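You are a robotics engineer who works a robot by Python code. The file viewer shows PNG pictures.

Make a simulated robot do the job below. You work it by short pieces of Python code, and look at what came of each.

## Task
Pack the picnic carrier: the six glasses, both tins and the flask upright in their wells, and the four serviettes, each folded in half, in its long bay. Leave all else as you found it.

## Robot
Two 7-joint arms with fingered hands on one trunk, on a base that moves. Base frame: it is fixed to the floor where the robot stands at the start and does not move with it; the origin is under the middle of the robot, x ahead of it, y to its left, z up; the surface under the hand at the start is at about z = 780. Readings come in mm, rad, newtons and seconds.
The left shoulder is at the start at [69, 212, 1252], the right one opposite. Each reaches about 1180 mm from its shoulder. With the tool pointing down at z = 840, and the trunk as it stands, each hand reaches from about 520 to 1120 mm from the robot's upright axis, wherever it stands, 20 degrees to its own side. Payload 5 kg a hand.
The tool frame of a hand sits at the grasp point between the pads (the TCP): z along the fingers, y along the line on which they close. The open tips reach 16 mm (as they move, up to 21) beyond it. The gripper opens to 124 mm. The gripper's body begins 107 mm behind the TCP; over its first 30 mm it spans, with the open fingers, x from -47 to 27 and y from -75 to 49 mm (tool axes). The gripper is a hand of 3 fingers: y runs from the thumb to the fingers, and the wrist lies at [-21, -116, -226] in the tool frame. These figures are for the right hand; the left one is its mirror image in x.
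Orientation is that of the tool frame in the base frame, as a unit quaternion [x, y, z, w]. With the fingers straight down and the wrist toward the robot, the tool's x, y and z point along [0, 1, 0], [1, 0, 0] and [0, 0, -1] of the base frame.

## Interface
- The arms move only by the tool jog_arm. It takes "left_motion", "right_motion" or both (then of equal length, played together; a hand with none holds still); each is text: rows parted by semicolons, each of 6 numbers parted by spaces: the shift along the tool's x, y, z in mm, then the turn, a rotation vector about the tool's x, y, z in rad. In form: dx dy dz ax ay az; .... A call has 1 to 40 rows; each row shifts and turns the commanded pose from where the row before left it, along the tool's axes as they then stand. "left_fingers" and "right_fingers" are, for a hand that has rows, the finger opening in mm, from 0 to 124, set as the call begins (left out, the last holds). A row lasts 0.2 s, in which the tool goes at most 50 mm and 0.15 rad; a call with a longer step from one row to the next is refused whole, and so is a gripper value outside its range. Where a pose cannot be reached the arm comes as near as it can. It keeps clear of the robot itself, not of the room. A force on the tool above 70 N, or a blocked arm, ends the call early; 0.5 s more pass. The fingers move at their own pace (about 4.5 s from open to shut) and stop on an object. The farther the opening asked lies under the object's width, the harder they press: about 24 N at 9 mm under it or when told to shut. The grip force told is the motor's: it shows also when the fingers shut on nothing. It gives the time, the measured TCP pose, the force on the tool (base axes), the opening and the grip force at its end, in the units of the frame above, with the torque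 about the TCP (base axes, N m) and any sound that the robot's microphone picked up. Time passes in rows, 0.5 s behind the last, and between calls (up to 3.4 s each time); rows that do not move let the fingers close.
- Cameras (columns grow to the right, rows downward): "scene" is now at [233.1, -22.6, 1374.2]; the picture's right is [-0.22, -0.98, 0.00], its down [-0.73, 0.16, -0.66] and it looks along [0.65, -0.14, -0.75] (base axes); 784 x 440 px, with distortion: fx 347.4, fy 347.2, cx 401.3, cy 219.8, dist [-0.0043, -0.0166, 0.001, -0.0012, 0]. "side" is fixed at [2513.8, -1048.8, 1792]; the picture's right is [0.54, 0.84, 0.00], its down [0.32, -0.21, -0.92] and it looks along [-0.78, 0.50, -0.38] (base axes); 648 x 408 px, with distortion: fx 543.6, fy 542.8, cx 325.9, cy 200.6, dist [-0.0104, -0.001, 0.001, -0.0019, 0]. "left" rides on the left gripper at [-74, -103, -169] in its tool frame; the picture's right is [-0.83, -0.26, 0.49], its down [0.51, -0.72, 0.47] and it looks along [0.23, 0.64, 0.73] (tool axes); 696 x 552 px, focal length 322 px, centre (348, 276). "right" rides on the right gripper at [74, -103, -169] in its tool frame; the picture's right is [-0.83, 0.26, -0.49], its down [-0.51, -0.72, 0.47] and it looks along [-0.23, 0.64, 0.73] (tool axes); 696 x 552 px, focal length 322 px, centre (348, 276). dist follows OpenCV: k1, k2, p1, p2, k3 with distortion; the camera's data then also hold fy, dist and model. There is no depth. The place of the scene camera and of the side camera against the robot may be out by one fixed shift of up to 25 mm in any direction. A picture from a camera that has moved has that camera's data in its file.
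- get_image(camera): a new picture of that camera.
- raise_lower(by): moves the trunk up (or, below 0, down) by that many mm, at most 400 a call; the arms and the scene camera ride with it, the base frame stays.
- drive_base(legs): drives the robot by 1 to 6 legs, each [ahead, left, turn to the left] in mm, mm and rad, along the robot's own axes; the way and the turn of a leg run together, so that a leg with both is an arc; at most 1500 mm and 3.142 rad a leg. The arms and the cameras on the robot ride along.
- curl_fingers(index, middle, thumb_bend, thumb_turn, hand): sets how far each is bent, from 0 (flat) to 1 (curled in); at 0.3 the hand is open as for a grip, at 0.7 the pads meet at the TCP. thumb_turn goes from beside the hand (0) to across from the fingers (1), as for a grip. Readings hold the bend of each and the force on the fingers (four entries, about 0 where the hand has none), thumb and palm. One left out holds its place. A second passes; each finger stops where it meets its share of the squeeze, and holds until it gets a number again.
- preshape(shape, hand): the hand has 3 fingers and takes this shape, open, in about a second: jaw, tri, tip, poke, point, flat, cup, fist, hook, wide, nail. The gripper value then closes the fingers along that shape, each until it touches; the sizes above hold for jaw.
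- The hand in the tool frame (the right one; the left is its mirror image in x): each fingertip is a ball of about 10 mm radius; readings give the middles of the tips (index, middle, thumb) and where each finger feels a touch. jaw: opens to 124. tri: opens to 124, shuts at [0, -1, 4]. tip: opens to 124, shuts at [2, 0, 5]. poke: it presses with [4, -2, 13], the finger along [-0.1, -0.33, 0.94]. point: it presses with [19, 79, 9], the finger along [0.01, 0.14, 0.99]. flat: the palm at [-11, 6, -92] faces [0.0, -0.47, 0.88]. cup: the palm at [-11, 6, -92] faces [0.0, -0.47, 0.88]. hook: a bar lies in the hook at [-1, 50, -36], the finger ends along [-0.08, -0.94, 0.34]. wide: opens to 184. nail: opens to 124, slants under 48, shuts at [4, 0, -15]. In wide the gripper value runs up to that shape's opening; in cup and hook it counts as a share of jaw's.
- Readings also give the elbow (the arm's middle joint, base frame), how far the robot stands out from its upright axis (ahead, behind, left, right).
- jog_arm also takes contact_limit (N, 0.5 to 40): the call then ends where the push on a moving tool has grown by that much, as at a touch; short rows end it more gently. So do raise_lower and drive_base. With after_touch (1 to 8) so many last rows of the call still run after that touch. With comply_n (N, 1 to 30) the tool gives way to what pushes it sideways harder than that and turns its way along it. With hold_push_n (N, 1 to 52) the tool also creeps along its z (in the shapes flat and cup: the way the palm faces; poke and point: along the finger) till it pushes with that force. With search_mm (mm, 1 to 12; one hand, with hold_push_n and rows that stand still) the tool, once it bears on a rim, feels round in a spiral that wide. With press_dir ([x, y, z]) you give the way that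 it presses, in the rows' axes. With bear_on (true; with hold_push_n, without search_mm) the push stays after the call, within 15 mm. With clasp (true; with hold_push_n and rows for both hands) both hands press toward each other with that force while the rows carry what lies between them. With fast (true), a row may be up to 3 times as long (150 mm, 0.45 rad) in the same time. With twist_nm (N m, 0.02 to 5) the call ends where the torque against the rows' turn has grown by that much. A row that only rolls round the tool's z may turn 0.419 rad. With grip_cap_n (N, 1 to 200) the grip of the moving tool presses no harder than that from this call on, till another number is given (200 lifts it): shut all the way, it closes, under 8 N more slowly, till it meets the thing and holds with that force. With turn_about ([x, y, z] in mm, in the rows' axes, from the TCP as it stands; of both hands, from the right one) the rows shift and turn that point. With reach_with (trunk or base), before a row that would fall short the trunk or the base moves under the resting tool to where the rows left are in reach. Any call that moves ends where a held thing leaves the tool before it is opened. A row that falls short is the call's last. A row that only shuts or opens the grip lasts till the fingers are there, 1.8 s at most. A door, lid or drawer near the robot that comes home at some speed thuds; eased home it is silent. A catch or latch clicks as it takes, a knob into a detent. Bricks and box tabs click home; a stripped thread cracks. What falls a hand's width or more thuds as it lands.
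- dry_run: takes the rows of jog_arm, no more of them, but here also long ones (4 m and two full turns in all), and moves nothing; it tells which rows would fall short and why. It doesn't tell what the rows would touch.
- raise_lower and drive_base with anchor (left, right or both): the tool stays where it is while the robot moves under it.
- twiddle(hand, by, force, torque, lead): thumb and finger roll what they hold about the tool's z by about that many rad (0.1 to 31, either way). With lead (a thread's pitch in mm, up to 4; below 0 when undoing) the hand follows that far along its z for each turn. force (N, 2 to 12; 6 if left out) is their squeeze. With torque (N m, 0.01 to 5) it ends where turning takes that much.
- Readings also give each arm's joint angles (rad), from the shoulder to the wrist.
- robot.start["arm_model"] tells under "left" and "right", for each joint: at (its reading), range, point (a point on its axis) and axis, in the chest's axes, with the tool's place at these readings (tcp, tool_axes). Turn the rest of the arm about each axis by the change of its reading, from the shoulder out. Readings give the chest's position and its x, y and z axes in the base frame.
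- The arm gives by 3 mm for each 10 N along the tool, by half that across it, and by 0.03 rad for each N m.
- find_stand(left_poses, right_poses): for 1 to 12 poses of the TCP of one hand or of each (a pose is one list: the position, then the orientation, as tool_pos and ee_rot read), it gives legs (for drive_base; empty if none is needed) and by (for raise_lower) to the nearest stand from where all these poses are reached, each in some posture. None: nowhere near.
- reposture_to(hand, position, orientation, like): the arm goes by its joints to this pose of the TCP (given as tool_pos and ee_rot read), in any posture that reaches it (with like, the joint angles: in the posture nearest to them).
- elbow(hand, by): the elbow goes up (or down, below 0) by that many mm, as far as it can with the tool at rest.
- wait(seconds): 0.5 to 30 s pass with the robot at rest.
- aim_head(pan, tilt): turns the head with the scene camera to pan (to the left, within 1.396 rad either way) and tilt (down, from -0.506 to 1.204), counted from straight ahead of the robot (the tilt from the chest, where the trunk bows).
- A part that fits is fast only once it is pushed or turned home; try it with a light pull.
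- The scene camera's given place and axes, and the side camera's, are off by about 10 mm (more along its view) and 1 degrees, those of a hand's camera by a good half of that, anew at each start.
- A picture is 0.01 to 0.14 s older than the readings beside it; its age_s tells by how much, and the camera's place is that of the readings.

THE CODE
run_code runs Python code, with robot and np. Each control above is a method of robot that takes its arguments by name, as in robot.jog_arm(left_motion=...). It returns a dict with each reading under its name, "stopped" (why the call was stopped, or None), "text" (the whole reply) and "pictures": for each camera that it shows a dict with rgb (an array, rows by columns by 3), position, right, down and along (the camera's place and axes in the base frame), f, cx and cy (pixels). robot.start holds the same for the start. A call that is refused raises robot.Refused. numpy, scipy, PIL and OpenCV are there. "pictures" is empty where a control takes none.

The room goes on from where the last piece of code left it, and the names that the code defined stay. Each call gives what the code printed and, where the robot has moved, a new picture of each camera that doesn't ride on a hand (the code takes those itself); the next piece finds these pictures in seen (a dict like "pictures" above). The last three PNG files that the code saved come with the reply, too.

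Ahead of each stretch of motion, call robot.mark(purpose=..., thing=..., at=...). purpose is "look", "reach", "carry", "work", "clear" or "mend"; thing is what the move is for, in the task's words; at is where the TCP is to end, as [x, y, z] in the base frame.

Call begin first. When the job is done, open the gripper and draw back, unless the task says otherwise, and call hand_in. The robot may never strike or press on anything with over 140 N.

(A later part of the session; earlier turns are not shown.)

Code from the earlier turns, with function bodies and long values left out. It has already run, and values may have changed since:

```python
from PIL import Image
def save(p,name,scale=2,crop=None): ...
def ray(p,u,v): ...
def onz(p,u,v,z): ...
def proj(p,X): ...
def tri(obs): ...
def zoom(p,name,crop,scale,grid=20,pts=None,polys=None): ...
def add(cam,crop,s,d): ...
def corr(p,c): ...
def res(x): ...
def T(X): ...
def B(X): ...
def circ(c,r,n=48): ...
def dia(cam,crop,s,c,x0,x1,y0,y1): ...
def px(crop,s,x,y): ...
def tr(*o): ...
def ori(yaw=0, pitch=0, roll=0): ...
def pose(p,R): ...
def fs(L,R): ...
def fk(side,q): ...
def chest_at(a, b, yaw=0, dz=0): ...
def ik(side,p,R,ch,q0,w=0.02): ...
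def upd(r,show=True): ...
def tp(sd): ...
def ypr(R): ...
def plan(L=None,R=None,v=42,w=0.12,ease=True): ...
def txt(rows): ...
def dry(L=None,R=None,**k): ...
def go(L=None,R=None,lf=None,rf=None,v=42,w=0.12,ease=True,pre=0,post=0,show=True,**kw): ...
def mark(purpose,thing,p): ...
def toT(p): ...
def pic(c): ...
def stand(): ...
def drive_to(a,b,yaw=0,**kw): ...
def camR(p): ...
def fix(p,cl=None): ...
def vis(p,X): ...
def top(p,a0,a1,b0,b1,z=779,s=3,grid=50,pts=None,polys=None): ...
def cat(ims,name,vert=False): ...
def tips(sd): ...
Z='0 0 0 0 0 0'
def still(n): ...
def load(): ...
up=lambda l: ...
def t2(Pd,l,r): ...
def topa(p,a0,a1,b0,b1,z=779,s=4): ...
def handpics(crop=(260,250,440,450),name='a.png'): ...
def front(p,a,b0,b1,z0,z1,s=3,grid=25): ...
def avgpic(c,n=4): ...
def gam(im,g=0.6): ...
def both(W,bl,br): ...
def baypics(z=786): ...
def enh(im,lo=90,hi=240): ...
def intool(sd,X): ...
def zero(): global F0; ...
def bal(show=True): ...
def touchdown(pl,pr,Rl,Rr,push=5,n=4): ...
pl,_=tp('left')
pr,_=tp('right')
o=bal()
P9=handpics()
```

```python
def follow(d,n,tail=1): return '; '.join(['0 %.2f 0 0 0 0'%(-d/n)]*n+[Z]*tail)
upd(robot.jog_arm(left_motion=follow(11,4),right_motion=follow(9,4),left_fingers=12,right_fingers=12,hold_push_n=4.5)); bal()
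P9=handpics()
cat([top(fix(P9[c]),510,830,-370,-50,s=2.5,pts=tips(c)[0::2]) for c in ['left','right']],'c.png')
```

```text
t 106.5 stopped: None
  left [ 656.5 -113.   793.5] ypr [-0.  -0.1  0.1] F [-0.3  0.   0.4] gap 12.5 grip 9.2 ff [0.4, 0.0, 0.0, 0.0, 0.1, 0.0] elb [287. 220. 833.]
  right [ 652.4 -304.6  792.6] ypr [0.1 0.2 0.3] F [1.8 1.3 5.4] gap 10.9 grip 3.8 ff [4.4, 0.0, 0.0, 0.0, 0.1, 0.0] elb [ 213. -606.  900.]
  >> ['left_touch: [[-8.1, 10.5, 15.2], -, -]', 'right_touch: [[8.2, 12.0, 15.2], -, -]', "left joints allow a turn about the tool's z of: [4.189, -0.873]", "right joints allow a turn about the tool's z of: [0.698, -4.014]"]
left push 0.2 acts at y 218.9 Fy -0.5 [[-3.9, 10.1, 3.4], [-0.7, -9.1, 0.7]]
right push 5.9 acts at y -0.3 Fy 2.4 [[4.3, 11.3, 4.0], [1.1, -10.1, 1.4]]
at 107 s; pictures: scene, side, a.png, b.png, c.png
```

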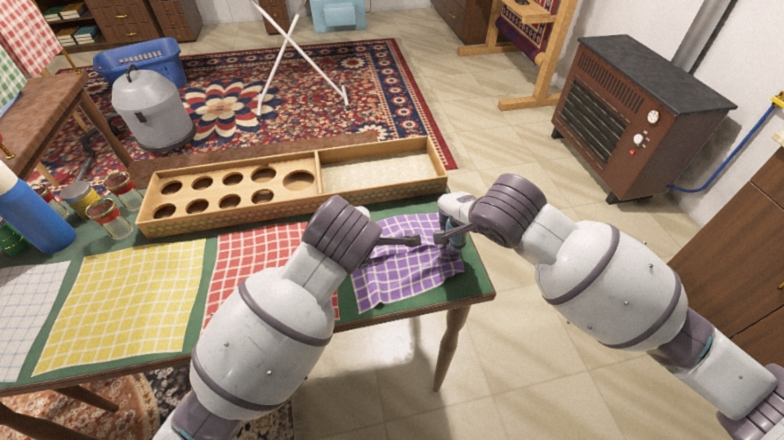

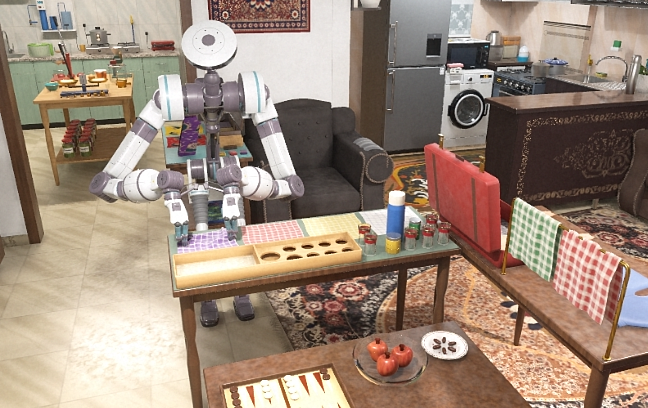

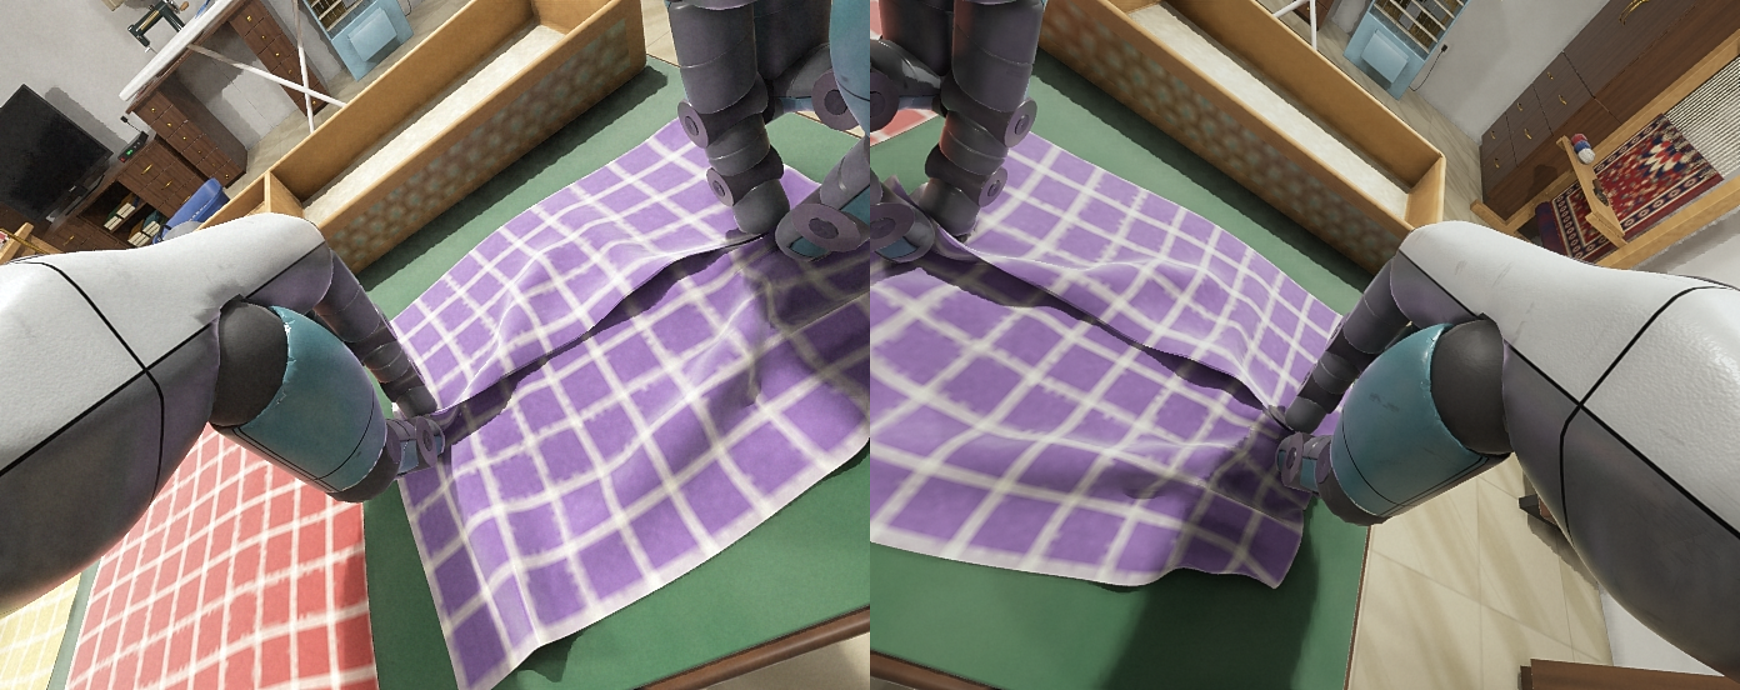

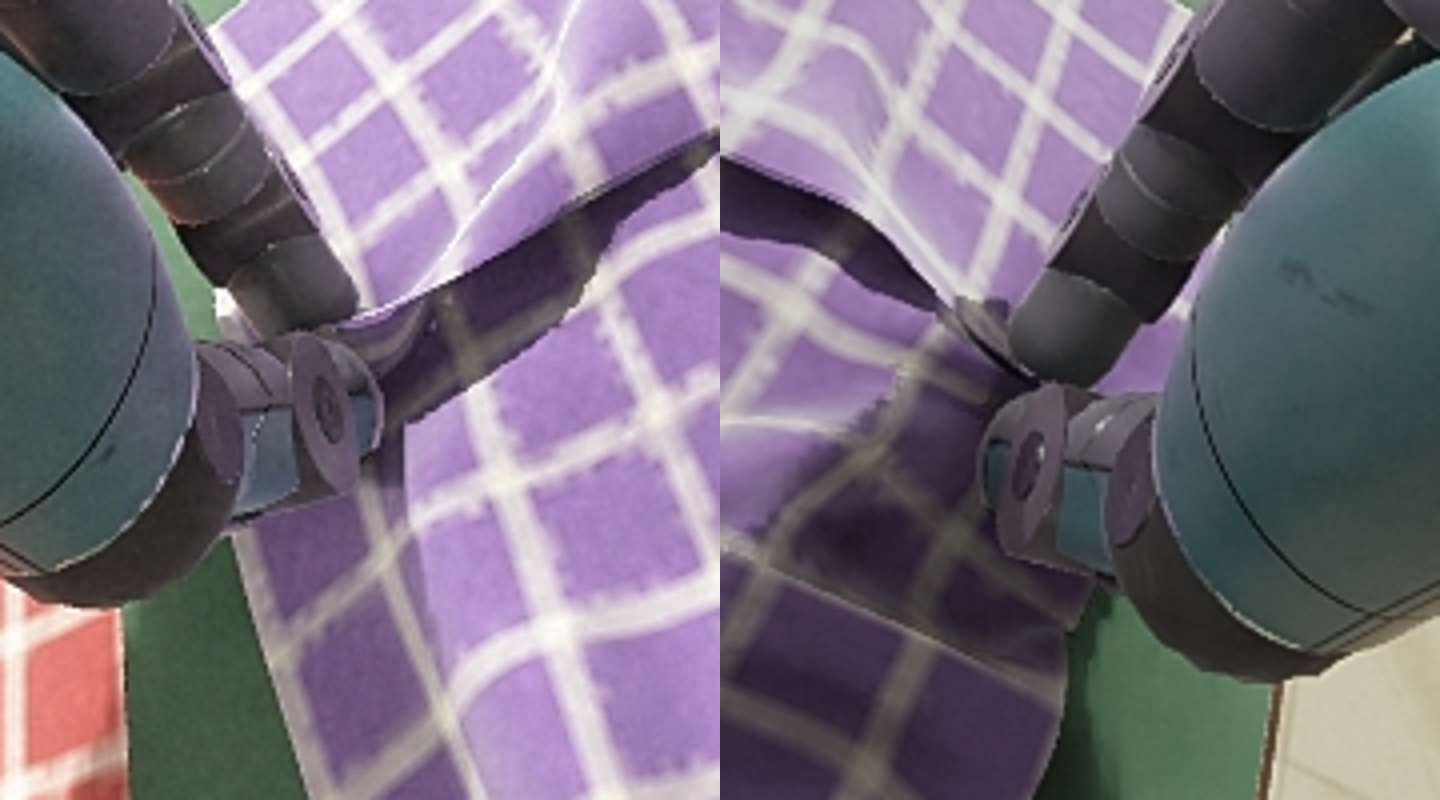

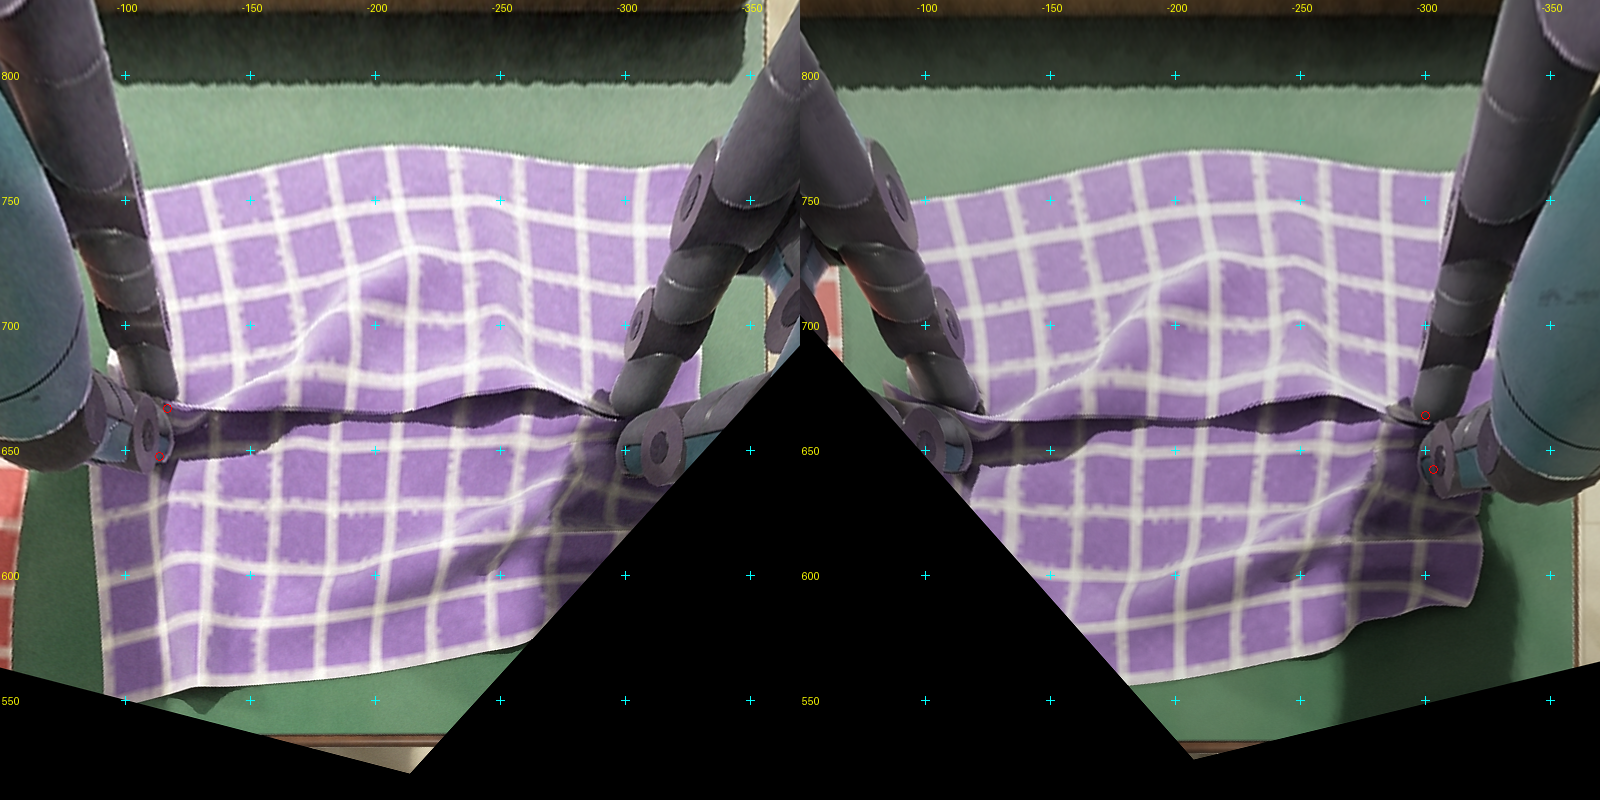

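```python
r=upd(robot.jog_arm(left_motion=still(3),right_motion=still(3),left_fingers=0,right_fingers=0,hold_push_n=2.5,grip_cap_n=12)); bal()
if not r['stopped']:
    mark('carry','purple serviette',[655,-305,835])
    m=up([2,4,8,12,10]); upd(robot.jog_arm(left_motion=m,right_motion=m))
P9=handpics()
```

```text
t 108.5 stopped: None
  left [ 656.6 -113.   794.5] ypr [-0.  -0.2  0.1] F [-1.   0.3  2.4] gap 4.3 grip 12.3 ff [0.3, 0.1, 0.1, 0.0, 1.7, 0.0] elb [288. 220. 833.]
  right [ 652.4 -304.6  793.6] ypr [-0.   0.1  0.2] F [1.4 0.6 2.8] gap 4.3 grip 11.6 ff [2.0, 0.1, 0.0, 0.0, 0.0, 0.0] elb [ 214. -606.  900.]
  >> ['left_mean force: [-0.99, 0.48, 2.53]', 'left_touch: [[-8.3, 10.7, 16.3], -, [-4.9, -15.2, 15.9]]', 'right_mean force: [1.52, 0.51, 3.02]', 'right_touch: [[7.7, 12.7, 15.9], -, -]', "left joints allow a turn about the tool's z of: [4.189, -0.698]", "right joints allow a turn about the tool's z of: [0.873, -4.014]"]
left push 2.2 acts at y 9.5 Fy -1.3 [[-4.0, 9.0, 4.4], [0.1, -9.7, 2.5]]
right push 3.3 acts at y -11.0 Fy 1.9 [[2.9, 9.5, 5.0], [-0.2, -11.1, 3.4]]
t 110.0 stopped: None
  left [ 656.6 -112.5  829.4] ypr [-0.  -0.1  0.1] F [-0.2 -0.1  0. ] gap 4.3 grip 11.5 ff [0.0, 0.1, 0.1, 0.0, 0.1, 0.0] elb [303. 213. 840.]
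  right [ 652.1 -305.5  828.7] ypr [-0.  -0.   0.2] F [-0.2  0.4 -0.6] gap 3.9 grip 11.9 ff [0.0, 0.0, 0.0, 0.0, 0.0, 0.0] elb [ 227. -609.  908.]
  >> ["left joints allow a turn about the tool's z of: [4.363, -0.698]", "right joints allow a turn about the tool's z of: [0.698, -4.014]"]
at 110 s; pictures: scene, side, a.png, b.png
```

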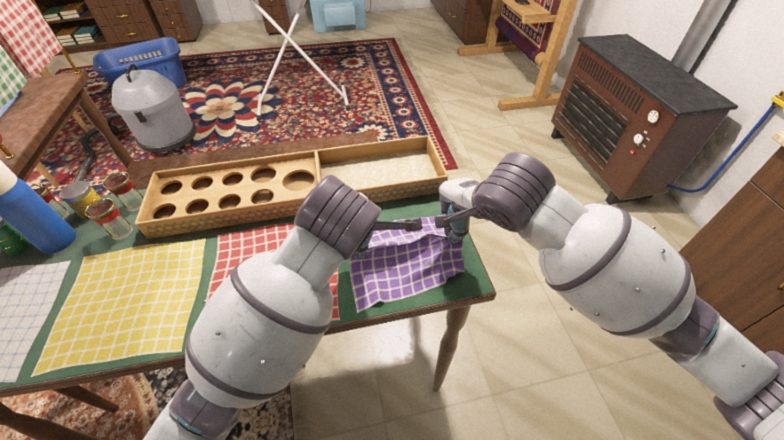

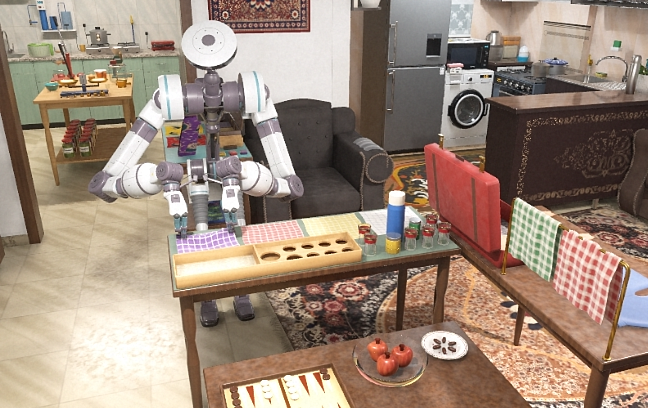

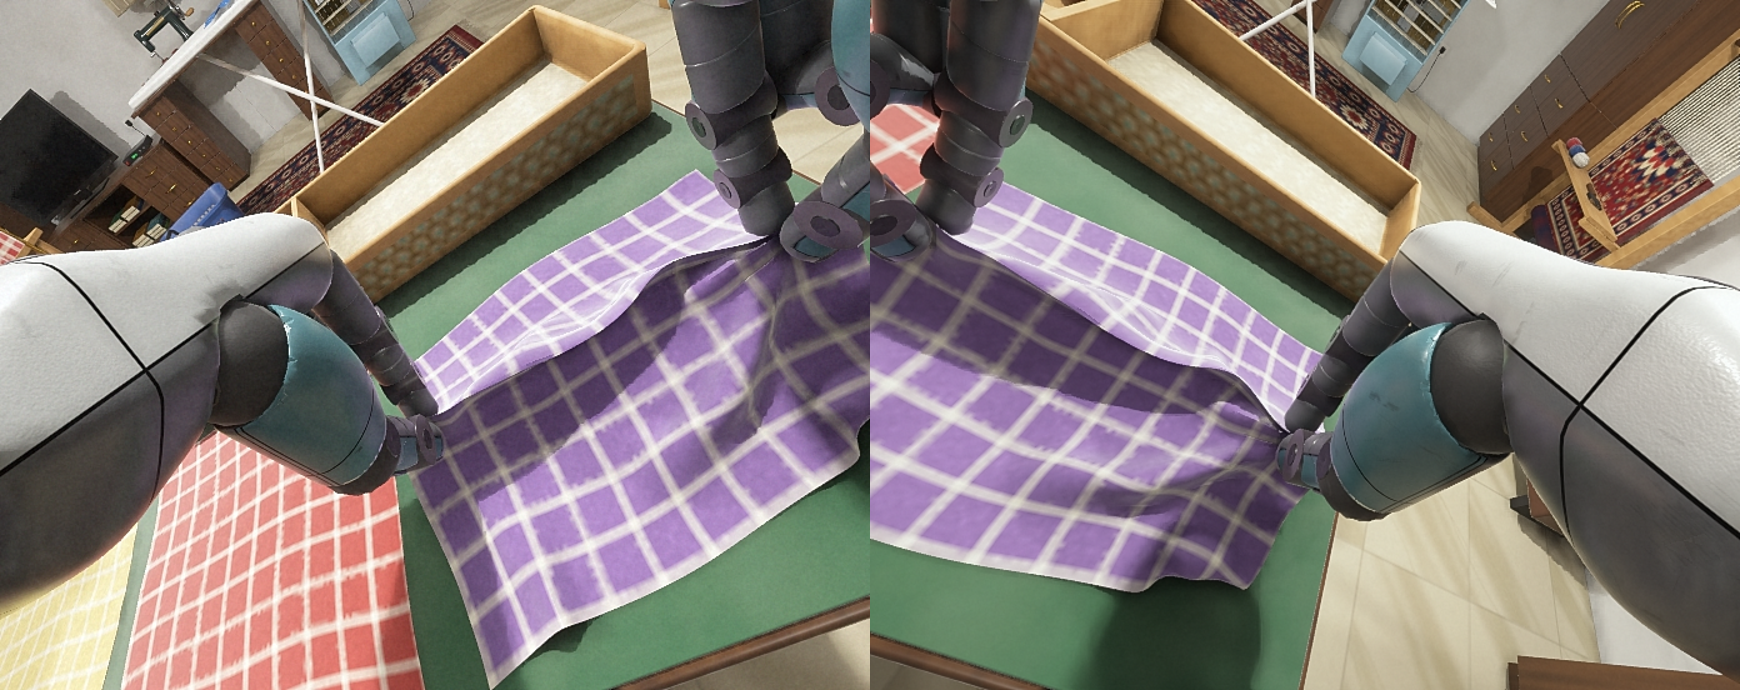

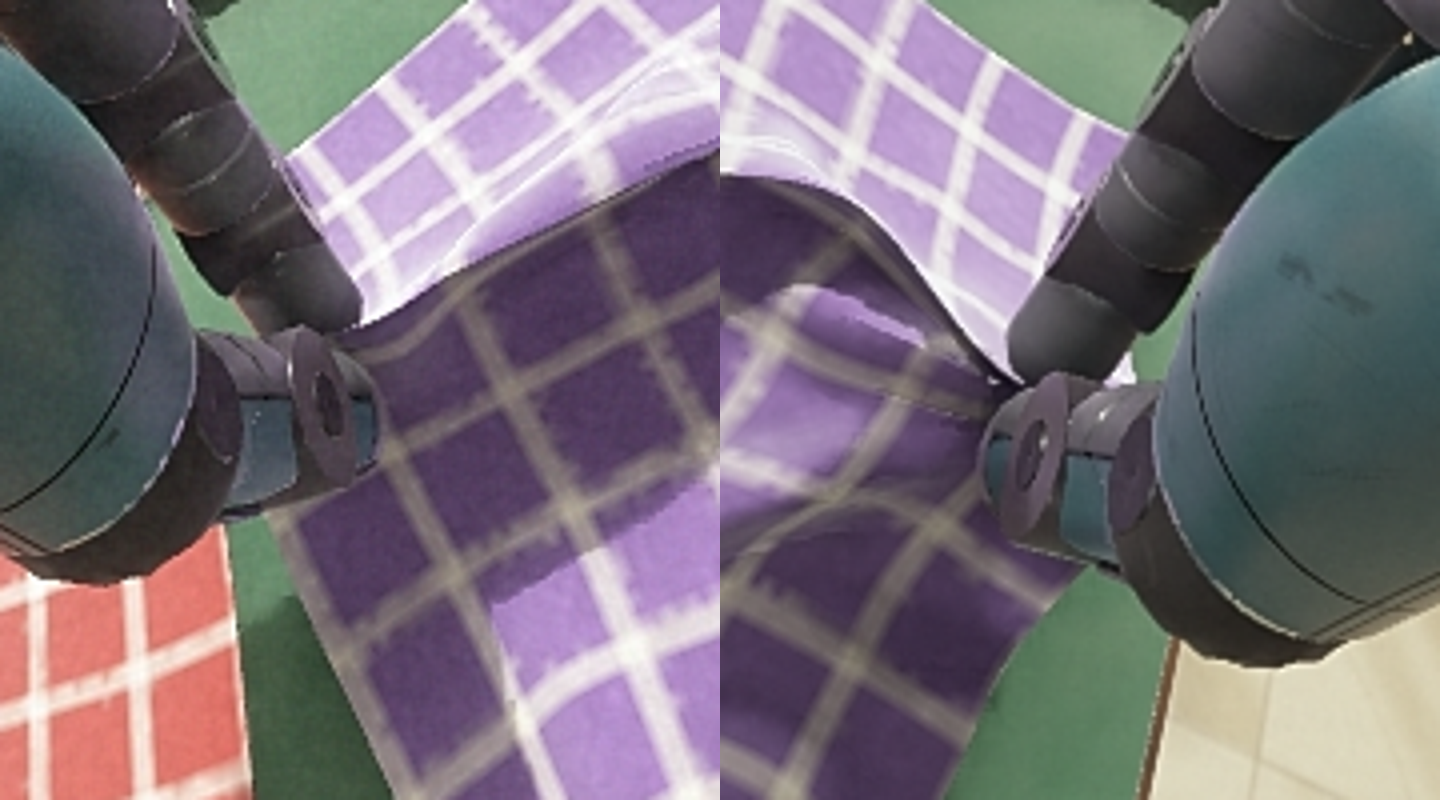

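```python
mark('carry','purple serviette',[740,-297,970])
go(L=[([660,-108,900],ori()),([740,-99,970],ori())],R=[([658,-303,900],ori()),([740,-297,970],ori())],v=25)
def hang(a,b0=-360,b1=-40):
    sd_=avgpic('side',3); sc_=avgpic('scene',3)
    cat([front(fix(sd_),a,b0,b1,790,1010,2.5),gam(front(fix(sc_),a,b0,b1,790,1010,2.5))],'b.png')
    return handpics(crop=None)
P9=hang(740)
```

```text
t 113.0 stopped: None
  left [740.1 -99.2 969.8] ypr [-0.2 -0.2 -0. ] F [-0.4  0.1  0.2] gap 4.3 grip 12.3 ff [0.0, 0.1, 0.1, 0.0, 0.1, 0.0] elb [415. 199. 921.]
  right [ 739.9 -295.6  969.2] ypr [-0.  -0.2  0.1] F [-0.3  0.4 -0.4] gap 3.9 grip 11.8 ff [0.0, 0.0, 0.0, 0.0, 0.0, 0.1] elb [ 351. -569.  954.]
  >> ["left joints allow a turn about the tool's z of: [4.014, -0.349]", "right joints allow a turn about the tool's z of: [0.524, -3.84]"]
at 115 s; pictures: scene, side, b.png, a.png
```

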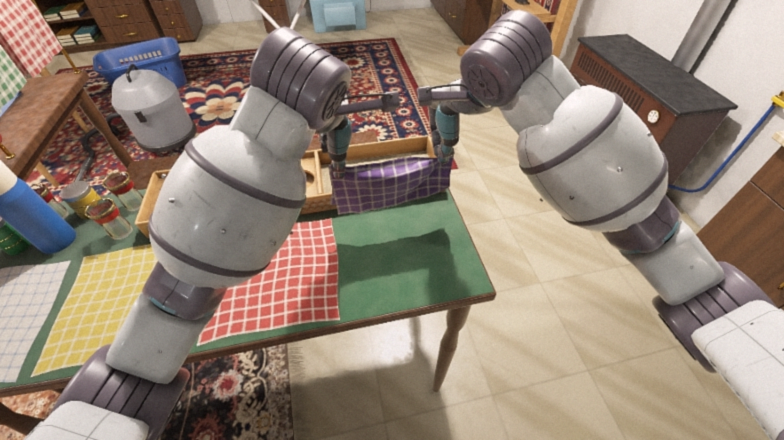

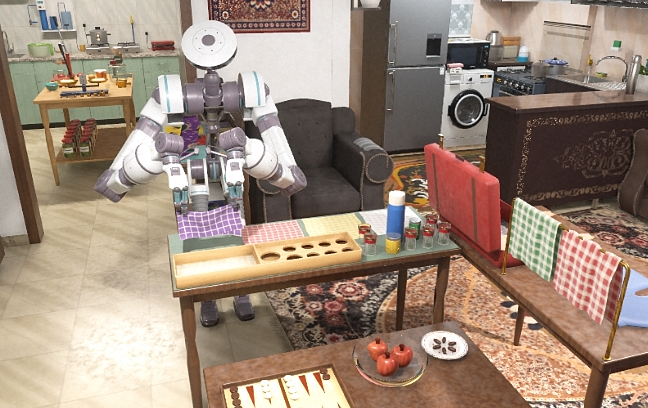

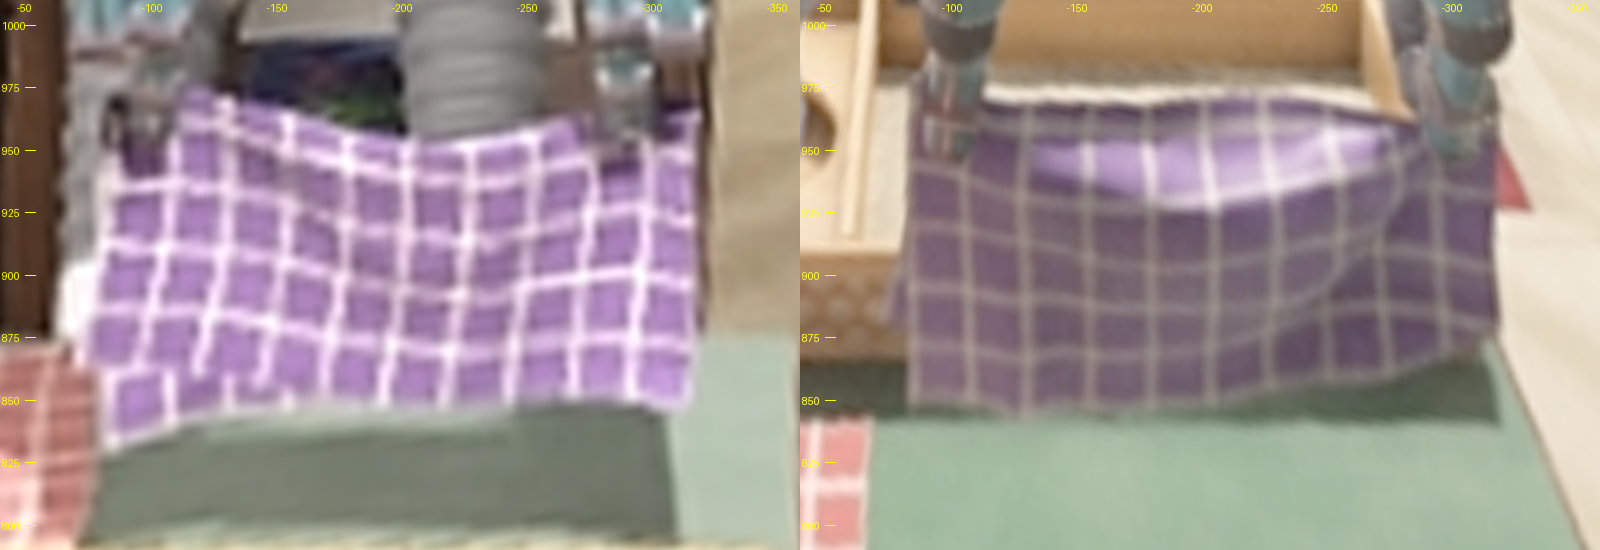

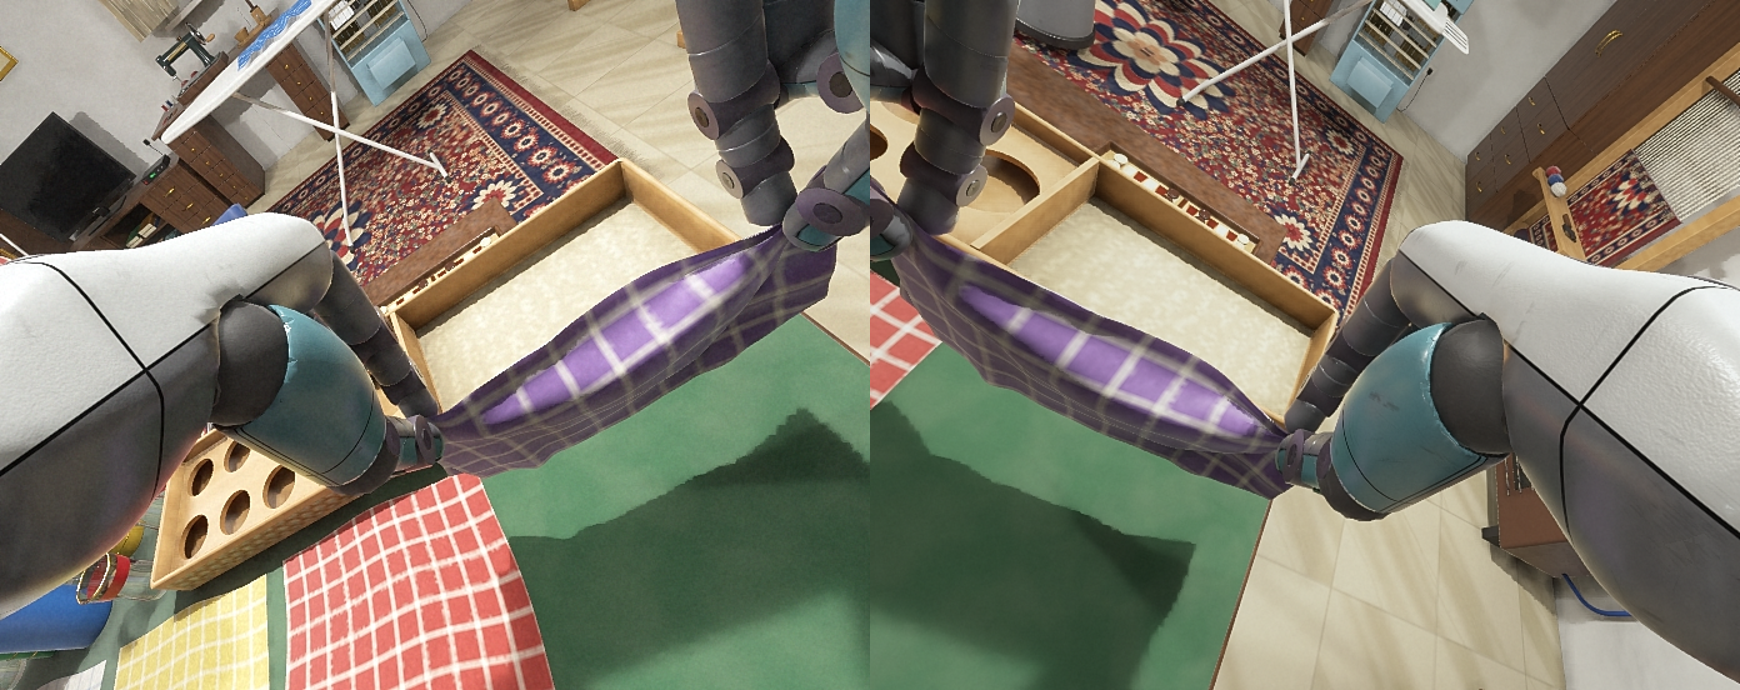

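```python
QL=avgpic('left',6); sc_=avgpic('scene',6); sd_=avgpic('side',6)
gam(Image.fromarray(QL['rgb']).crop((500,160,696,330)).resize((980,850),Image.BICUBIC),0.5).save('a.png')
gam(Image.fromarray(sc_['rgb']).crop((320,140,470,240)).resize((1350,900),Image.BICUBIC),0.55).save('b.png')
Image.fromarray(sd_['rgb']).crop((165,195,255,255)).resize((1260,840),Image.BICUBIC).save('c.png')
```

```text
at 115 s; pictures: a.png, b.png, c.png
```

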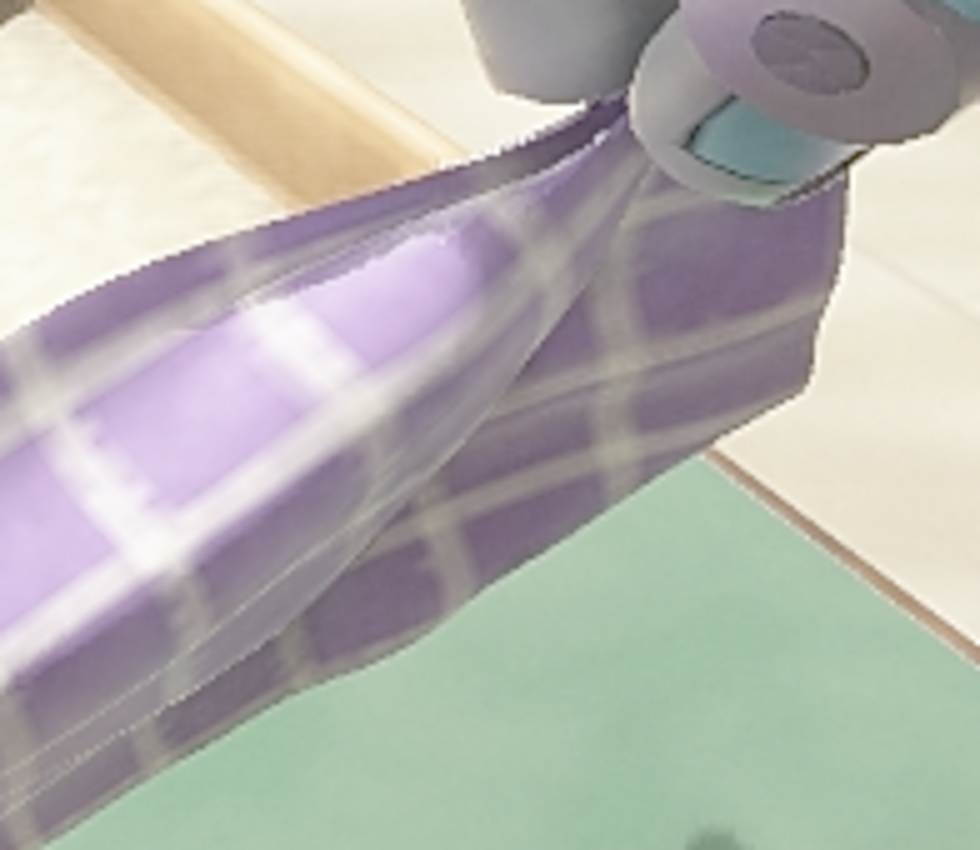

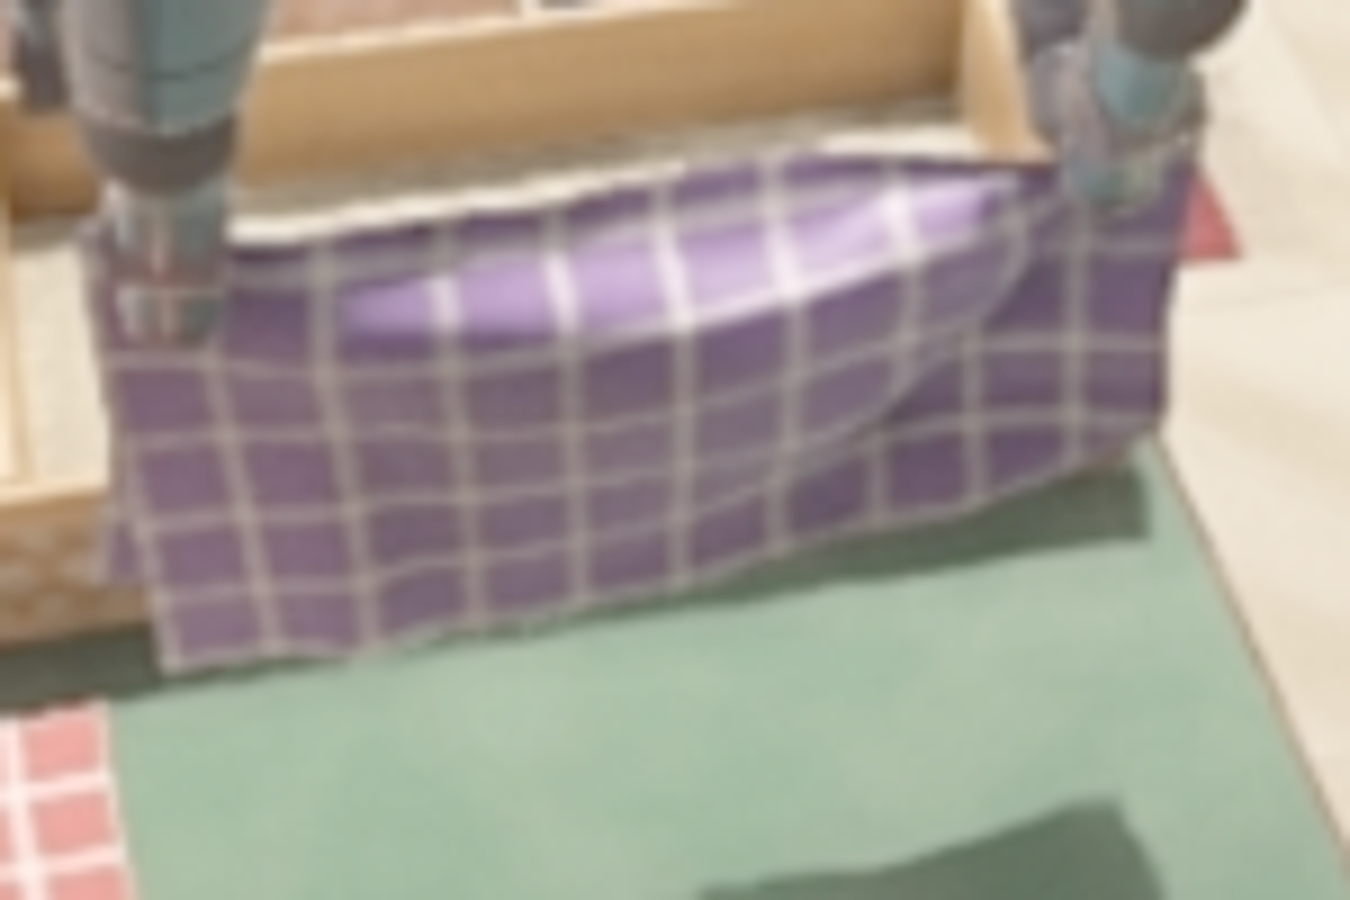

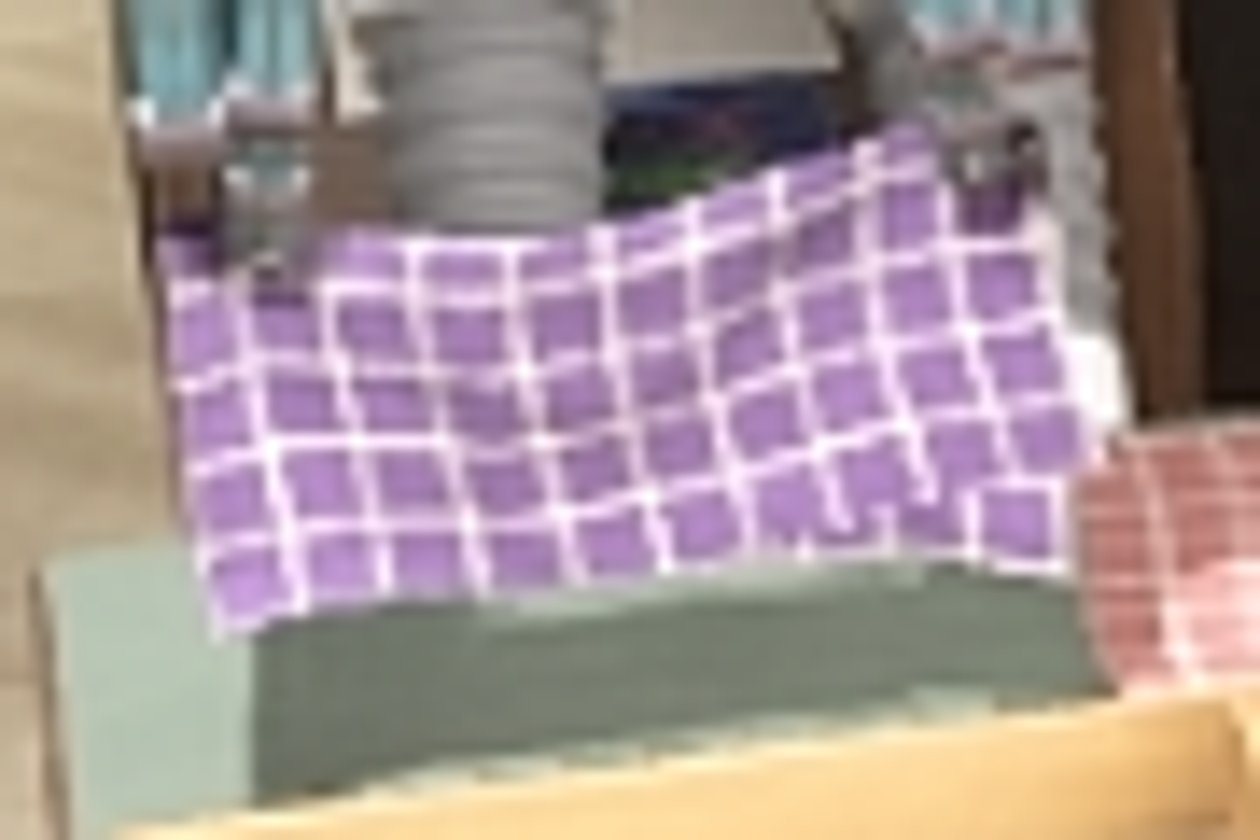

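```python
mark('carry','purple serviette',[874,-299,806])
W=[(840,982,0),(945,972,0),(978,930,0),(940,868,-2),(897,823,-4),(874,806,-5)]
k=both(W,-101,-299); r=dry(**k)
go(**k,v=[32,30,20,18,15,10])
P9=baypics()
```

```text
12 rows: every row is in reach
left fingertips at the last pose, as now bent (base frame): [[825.0, -334.0, 801.0], [824.0, -316.0, 877.0], [807.0, -325.0, 804.0]]
right fingertips at the last pose, as now bent (base frame): [[774.0, -518.0, 801.0], [765.0, -533.0, 878.0], [754.0, -517.0, 805.0]]
t 120.3 stopped: None
  left [ 875.2 -101.1  806. ] ypr [ 0.1 -5.  -0.2] F [-0.1  0.2  0.3] gap 4.3 grip 12.2 ff [0.1, 0.0, 0.1, 0.0, 0.0, 0.0] elb [438. 187. 943.]
  right [ 875.5 -300.4  806.8] ypr [ 0.1 -4.8 -0.2] F [-0.1  0.5 -0.6] gap 3.9 grip 11.9 ff [0.1, 0.0, 0.1, 0.0, 0.1, 0.1] elb [ 388. -505.  942.]
  >> ["left joints allow a turn about the tool's z of: [1.92, -0.873]", "right joints allow a turn about the tool's z of: [0.873, -2.094]"]
at 120 s; pictures: scene, side, a.png, b.png, c.png
```

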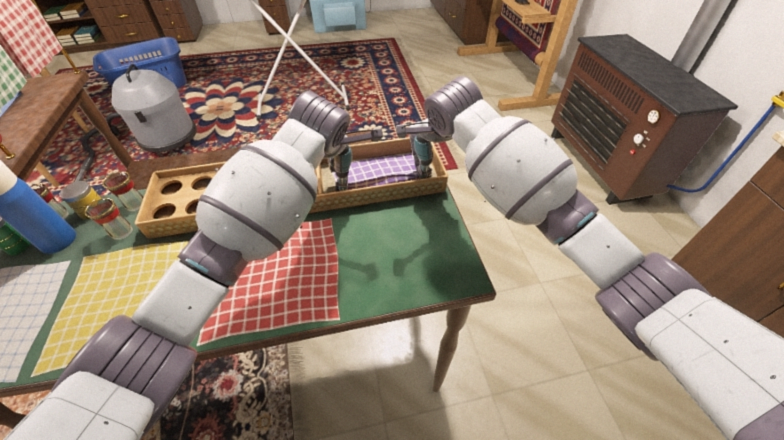

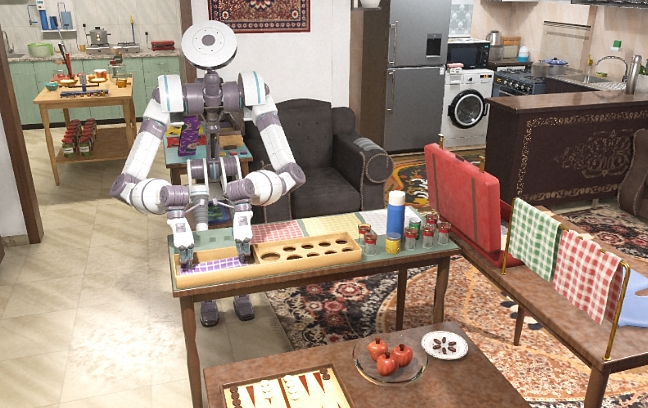

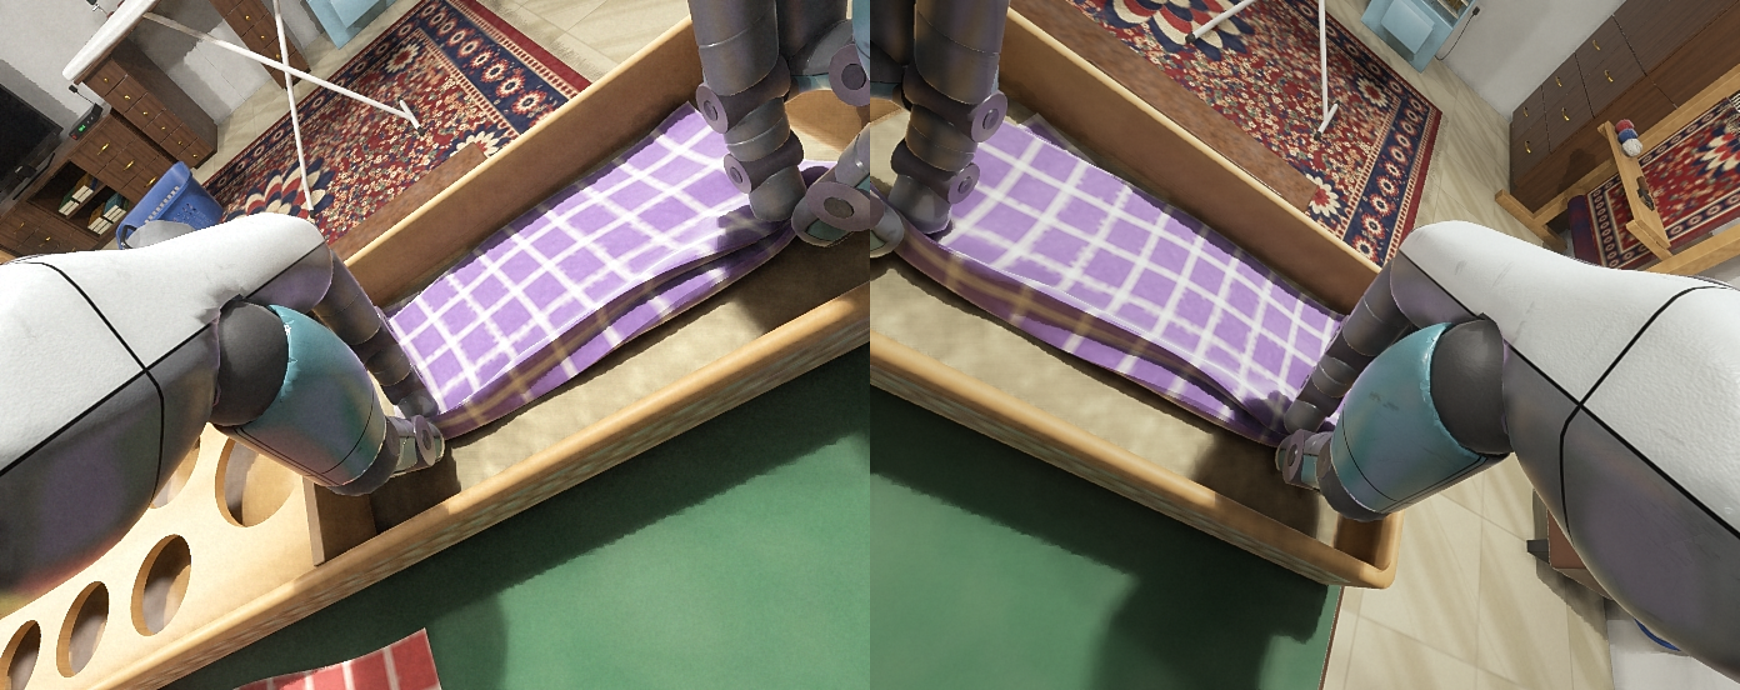

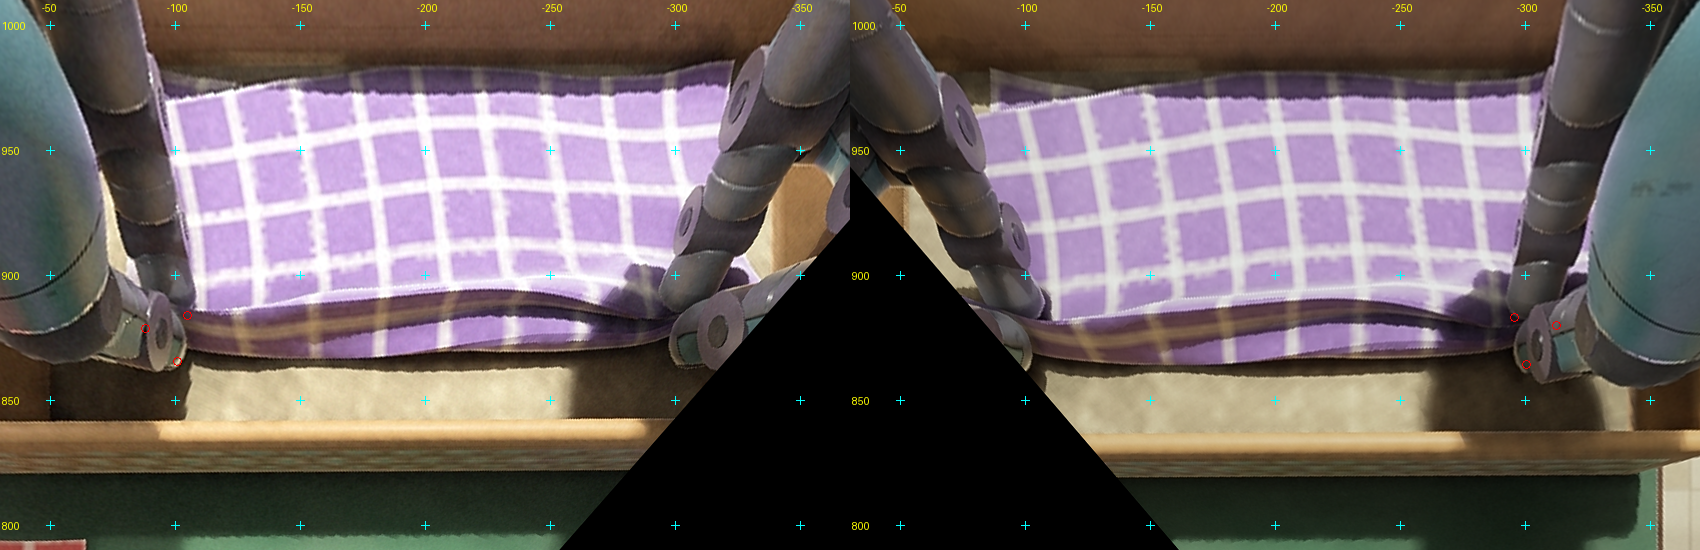

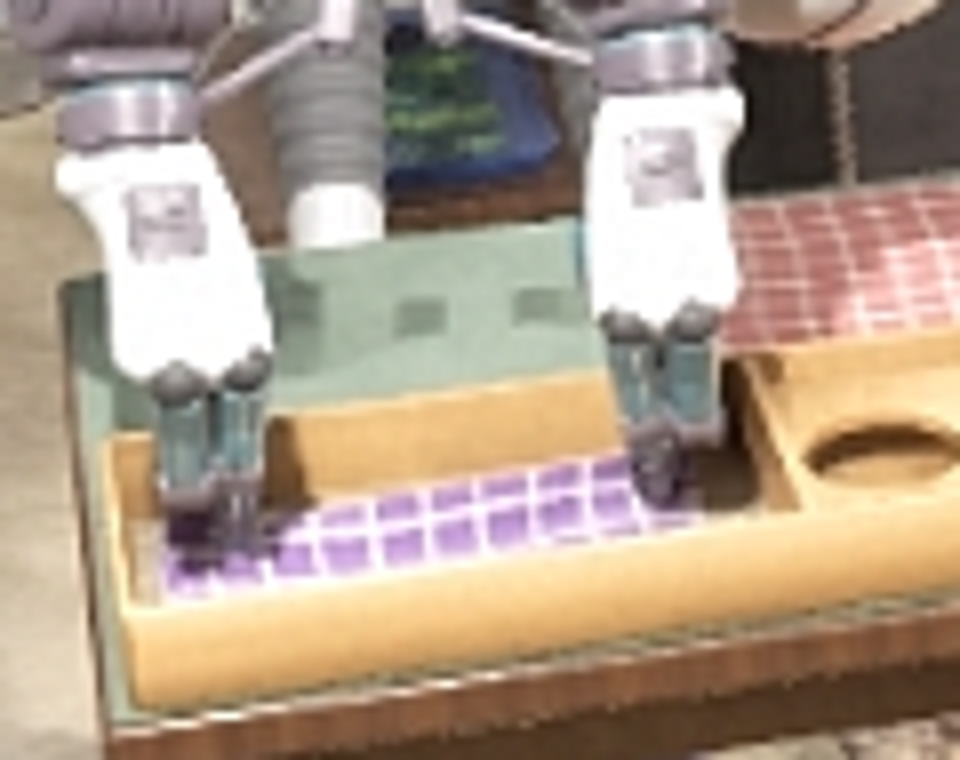

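```python
go(**both([(868,806,-5)],-101,-300),v=5,show=False)
mark('clear','purple serviette',[872,-295,870])
go(**both([(876,808,-5),(878,830,-4),(872,870,0)],-101,-297),lf=20,rf=20,v=[3,12,25])
P9=baypics()
```

```text
t 123.6 stopped: None
  left [ 872.2 -101.1  869.5] ypr [-0.3  0.1 -0.2] F [ 0.4 -0.1 -0.1] gap 20.7 grip 0.0 ff [0.0, 0.1, 0.0, 0.0, 0.1, 0.1] elb [443. 201. 952.]
  right [ 871.2 -296.5  869.9] ypr [0.1 0.2 0. ] F [-0.4  0.2 -0.8] gap 18.7 grip 0.0 ff [0.0, 0.0, 0.0, 0.0, 0.0, 0.1] elb [ 387. -516.  948.]
  >> ["left joints allow a turn about the tool's z of: [2.443, -0.873]", "right joints allow a turn about the tool's z of: [0.873, -2.793]"]
at 124 s; pictures: scene, side, a.png, b.png, c.png
```

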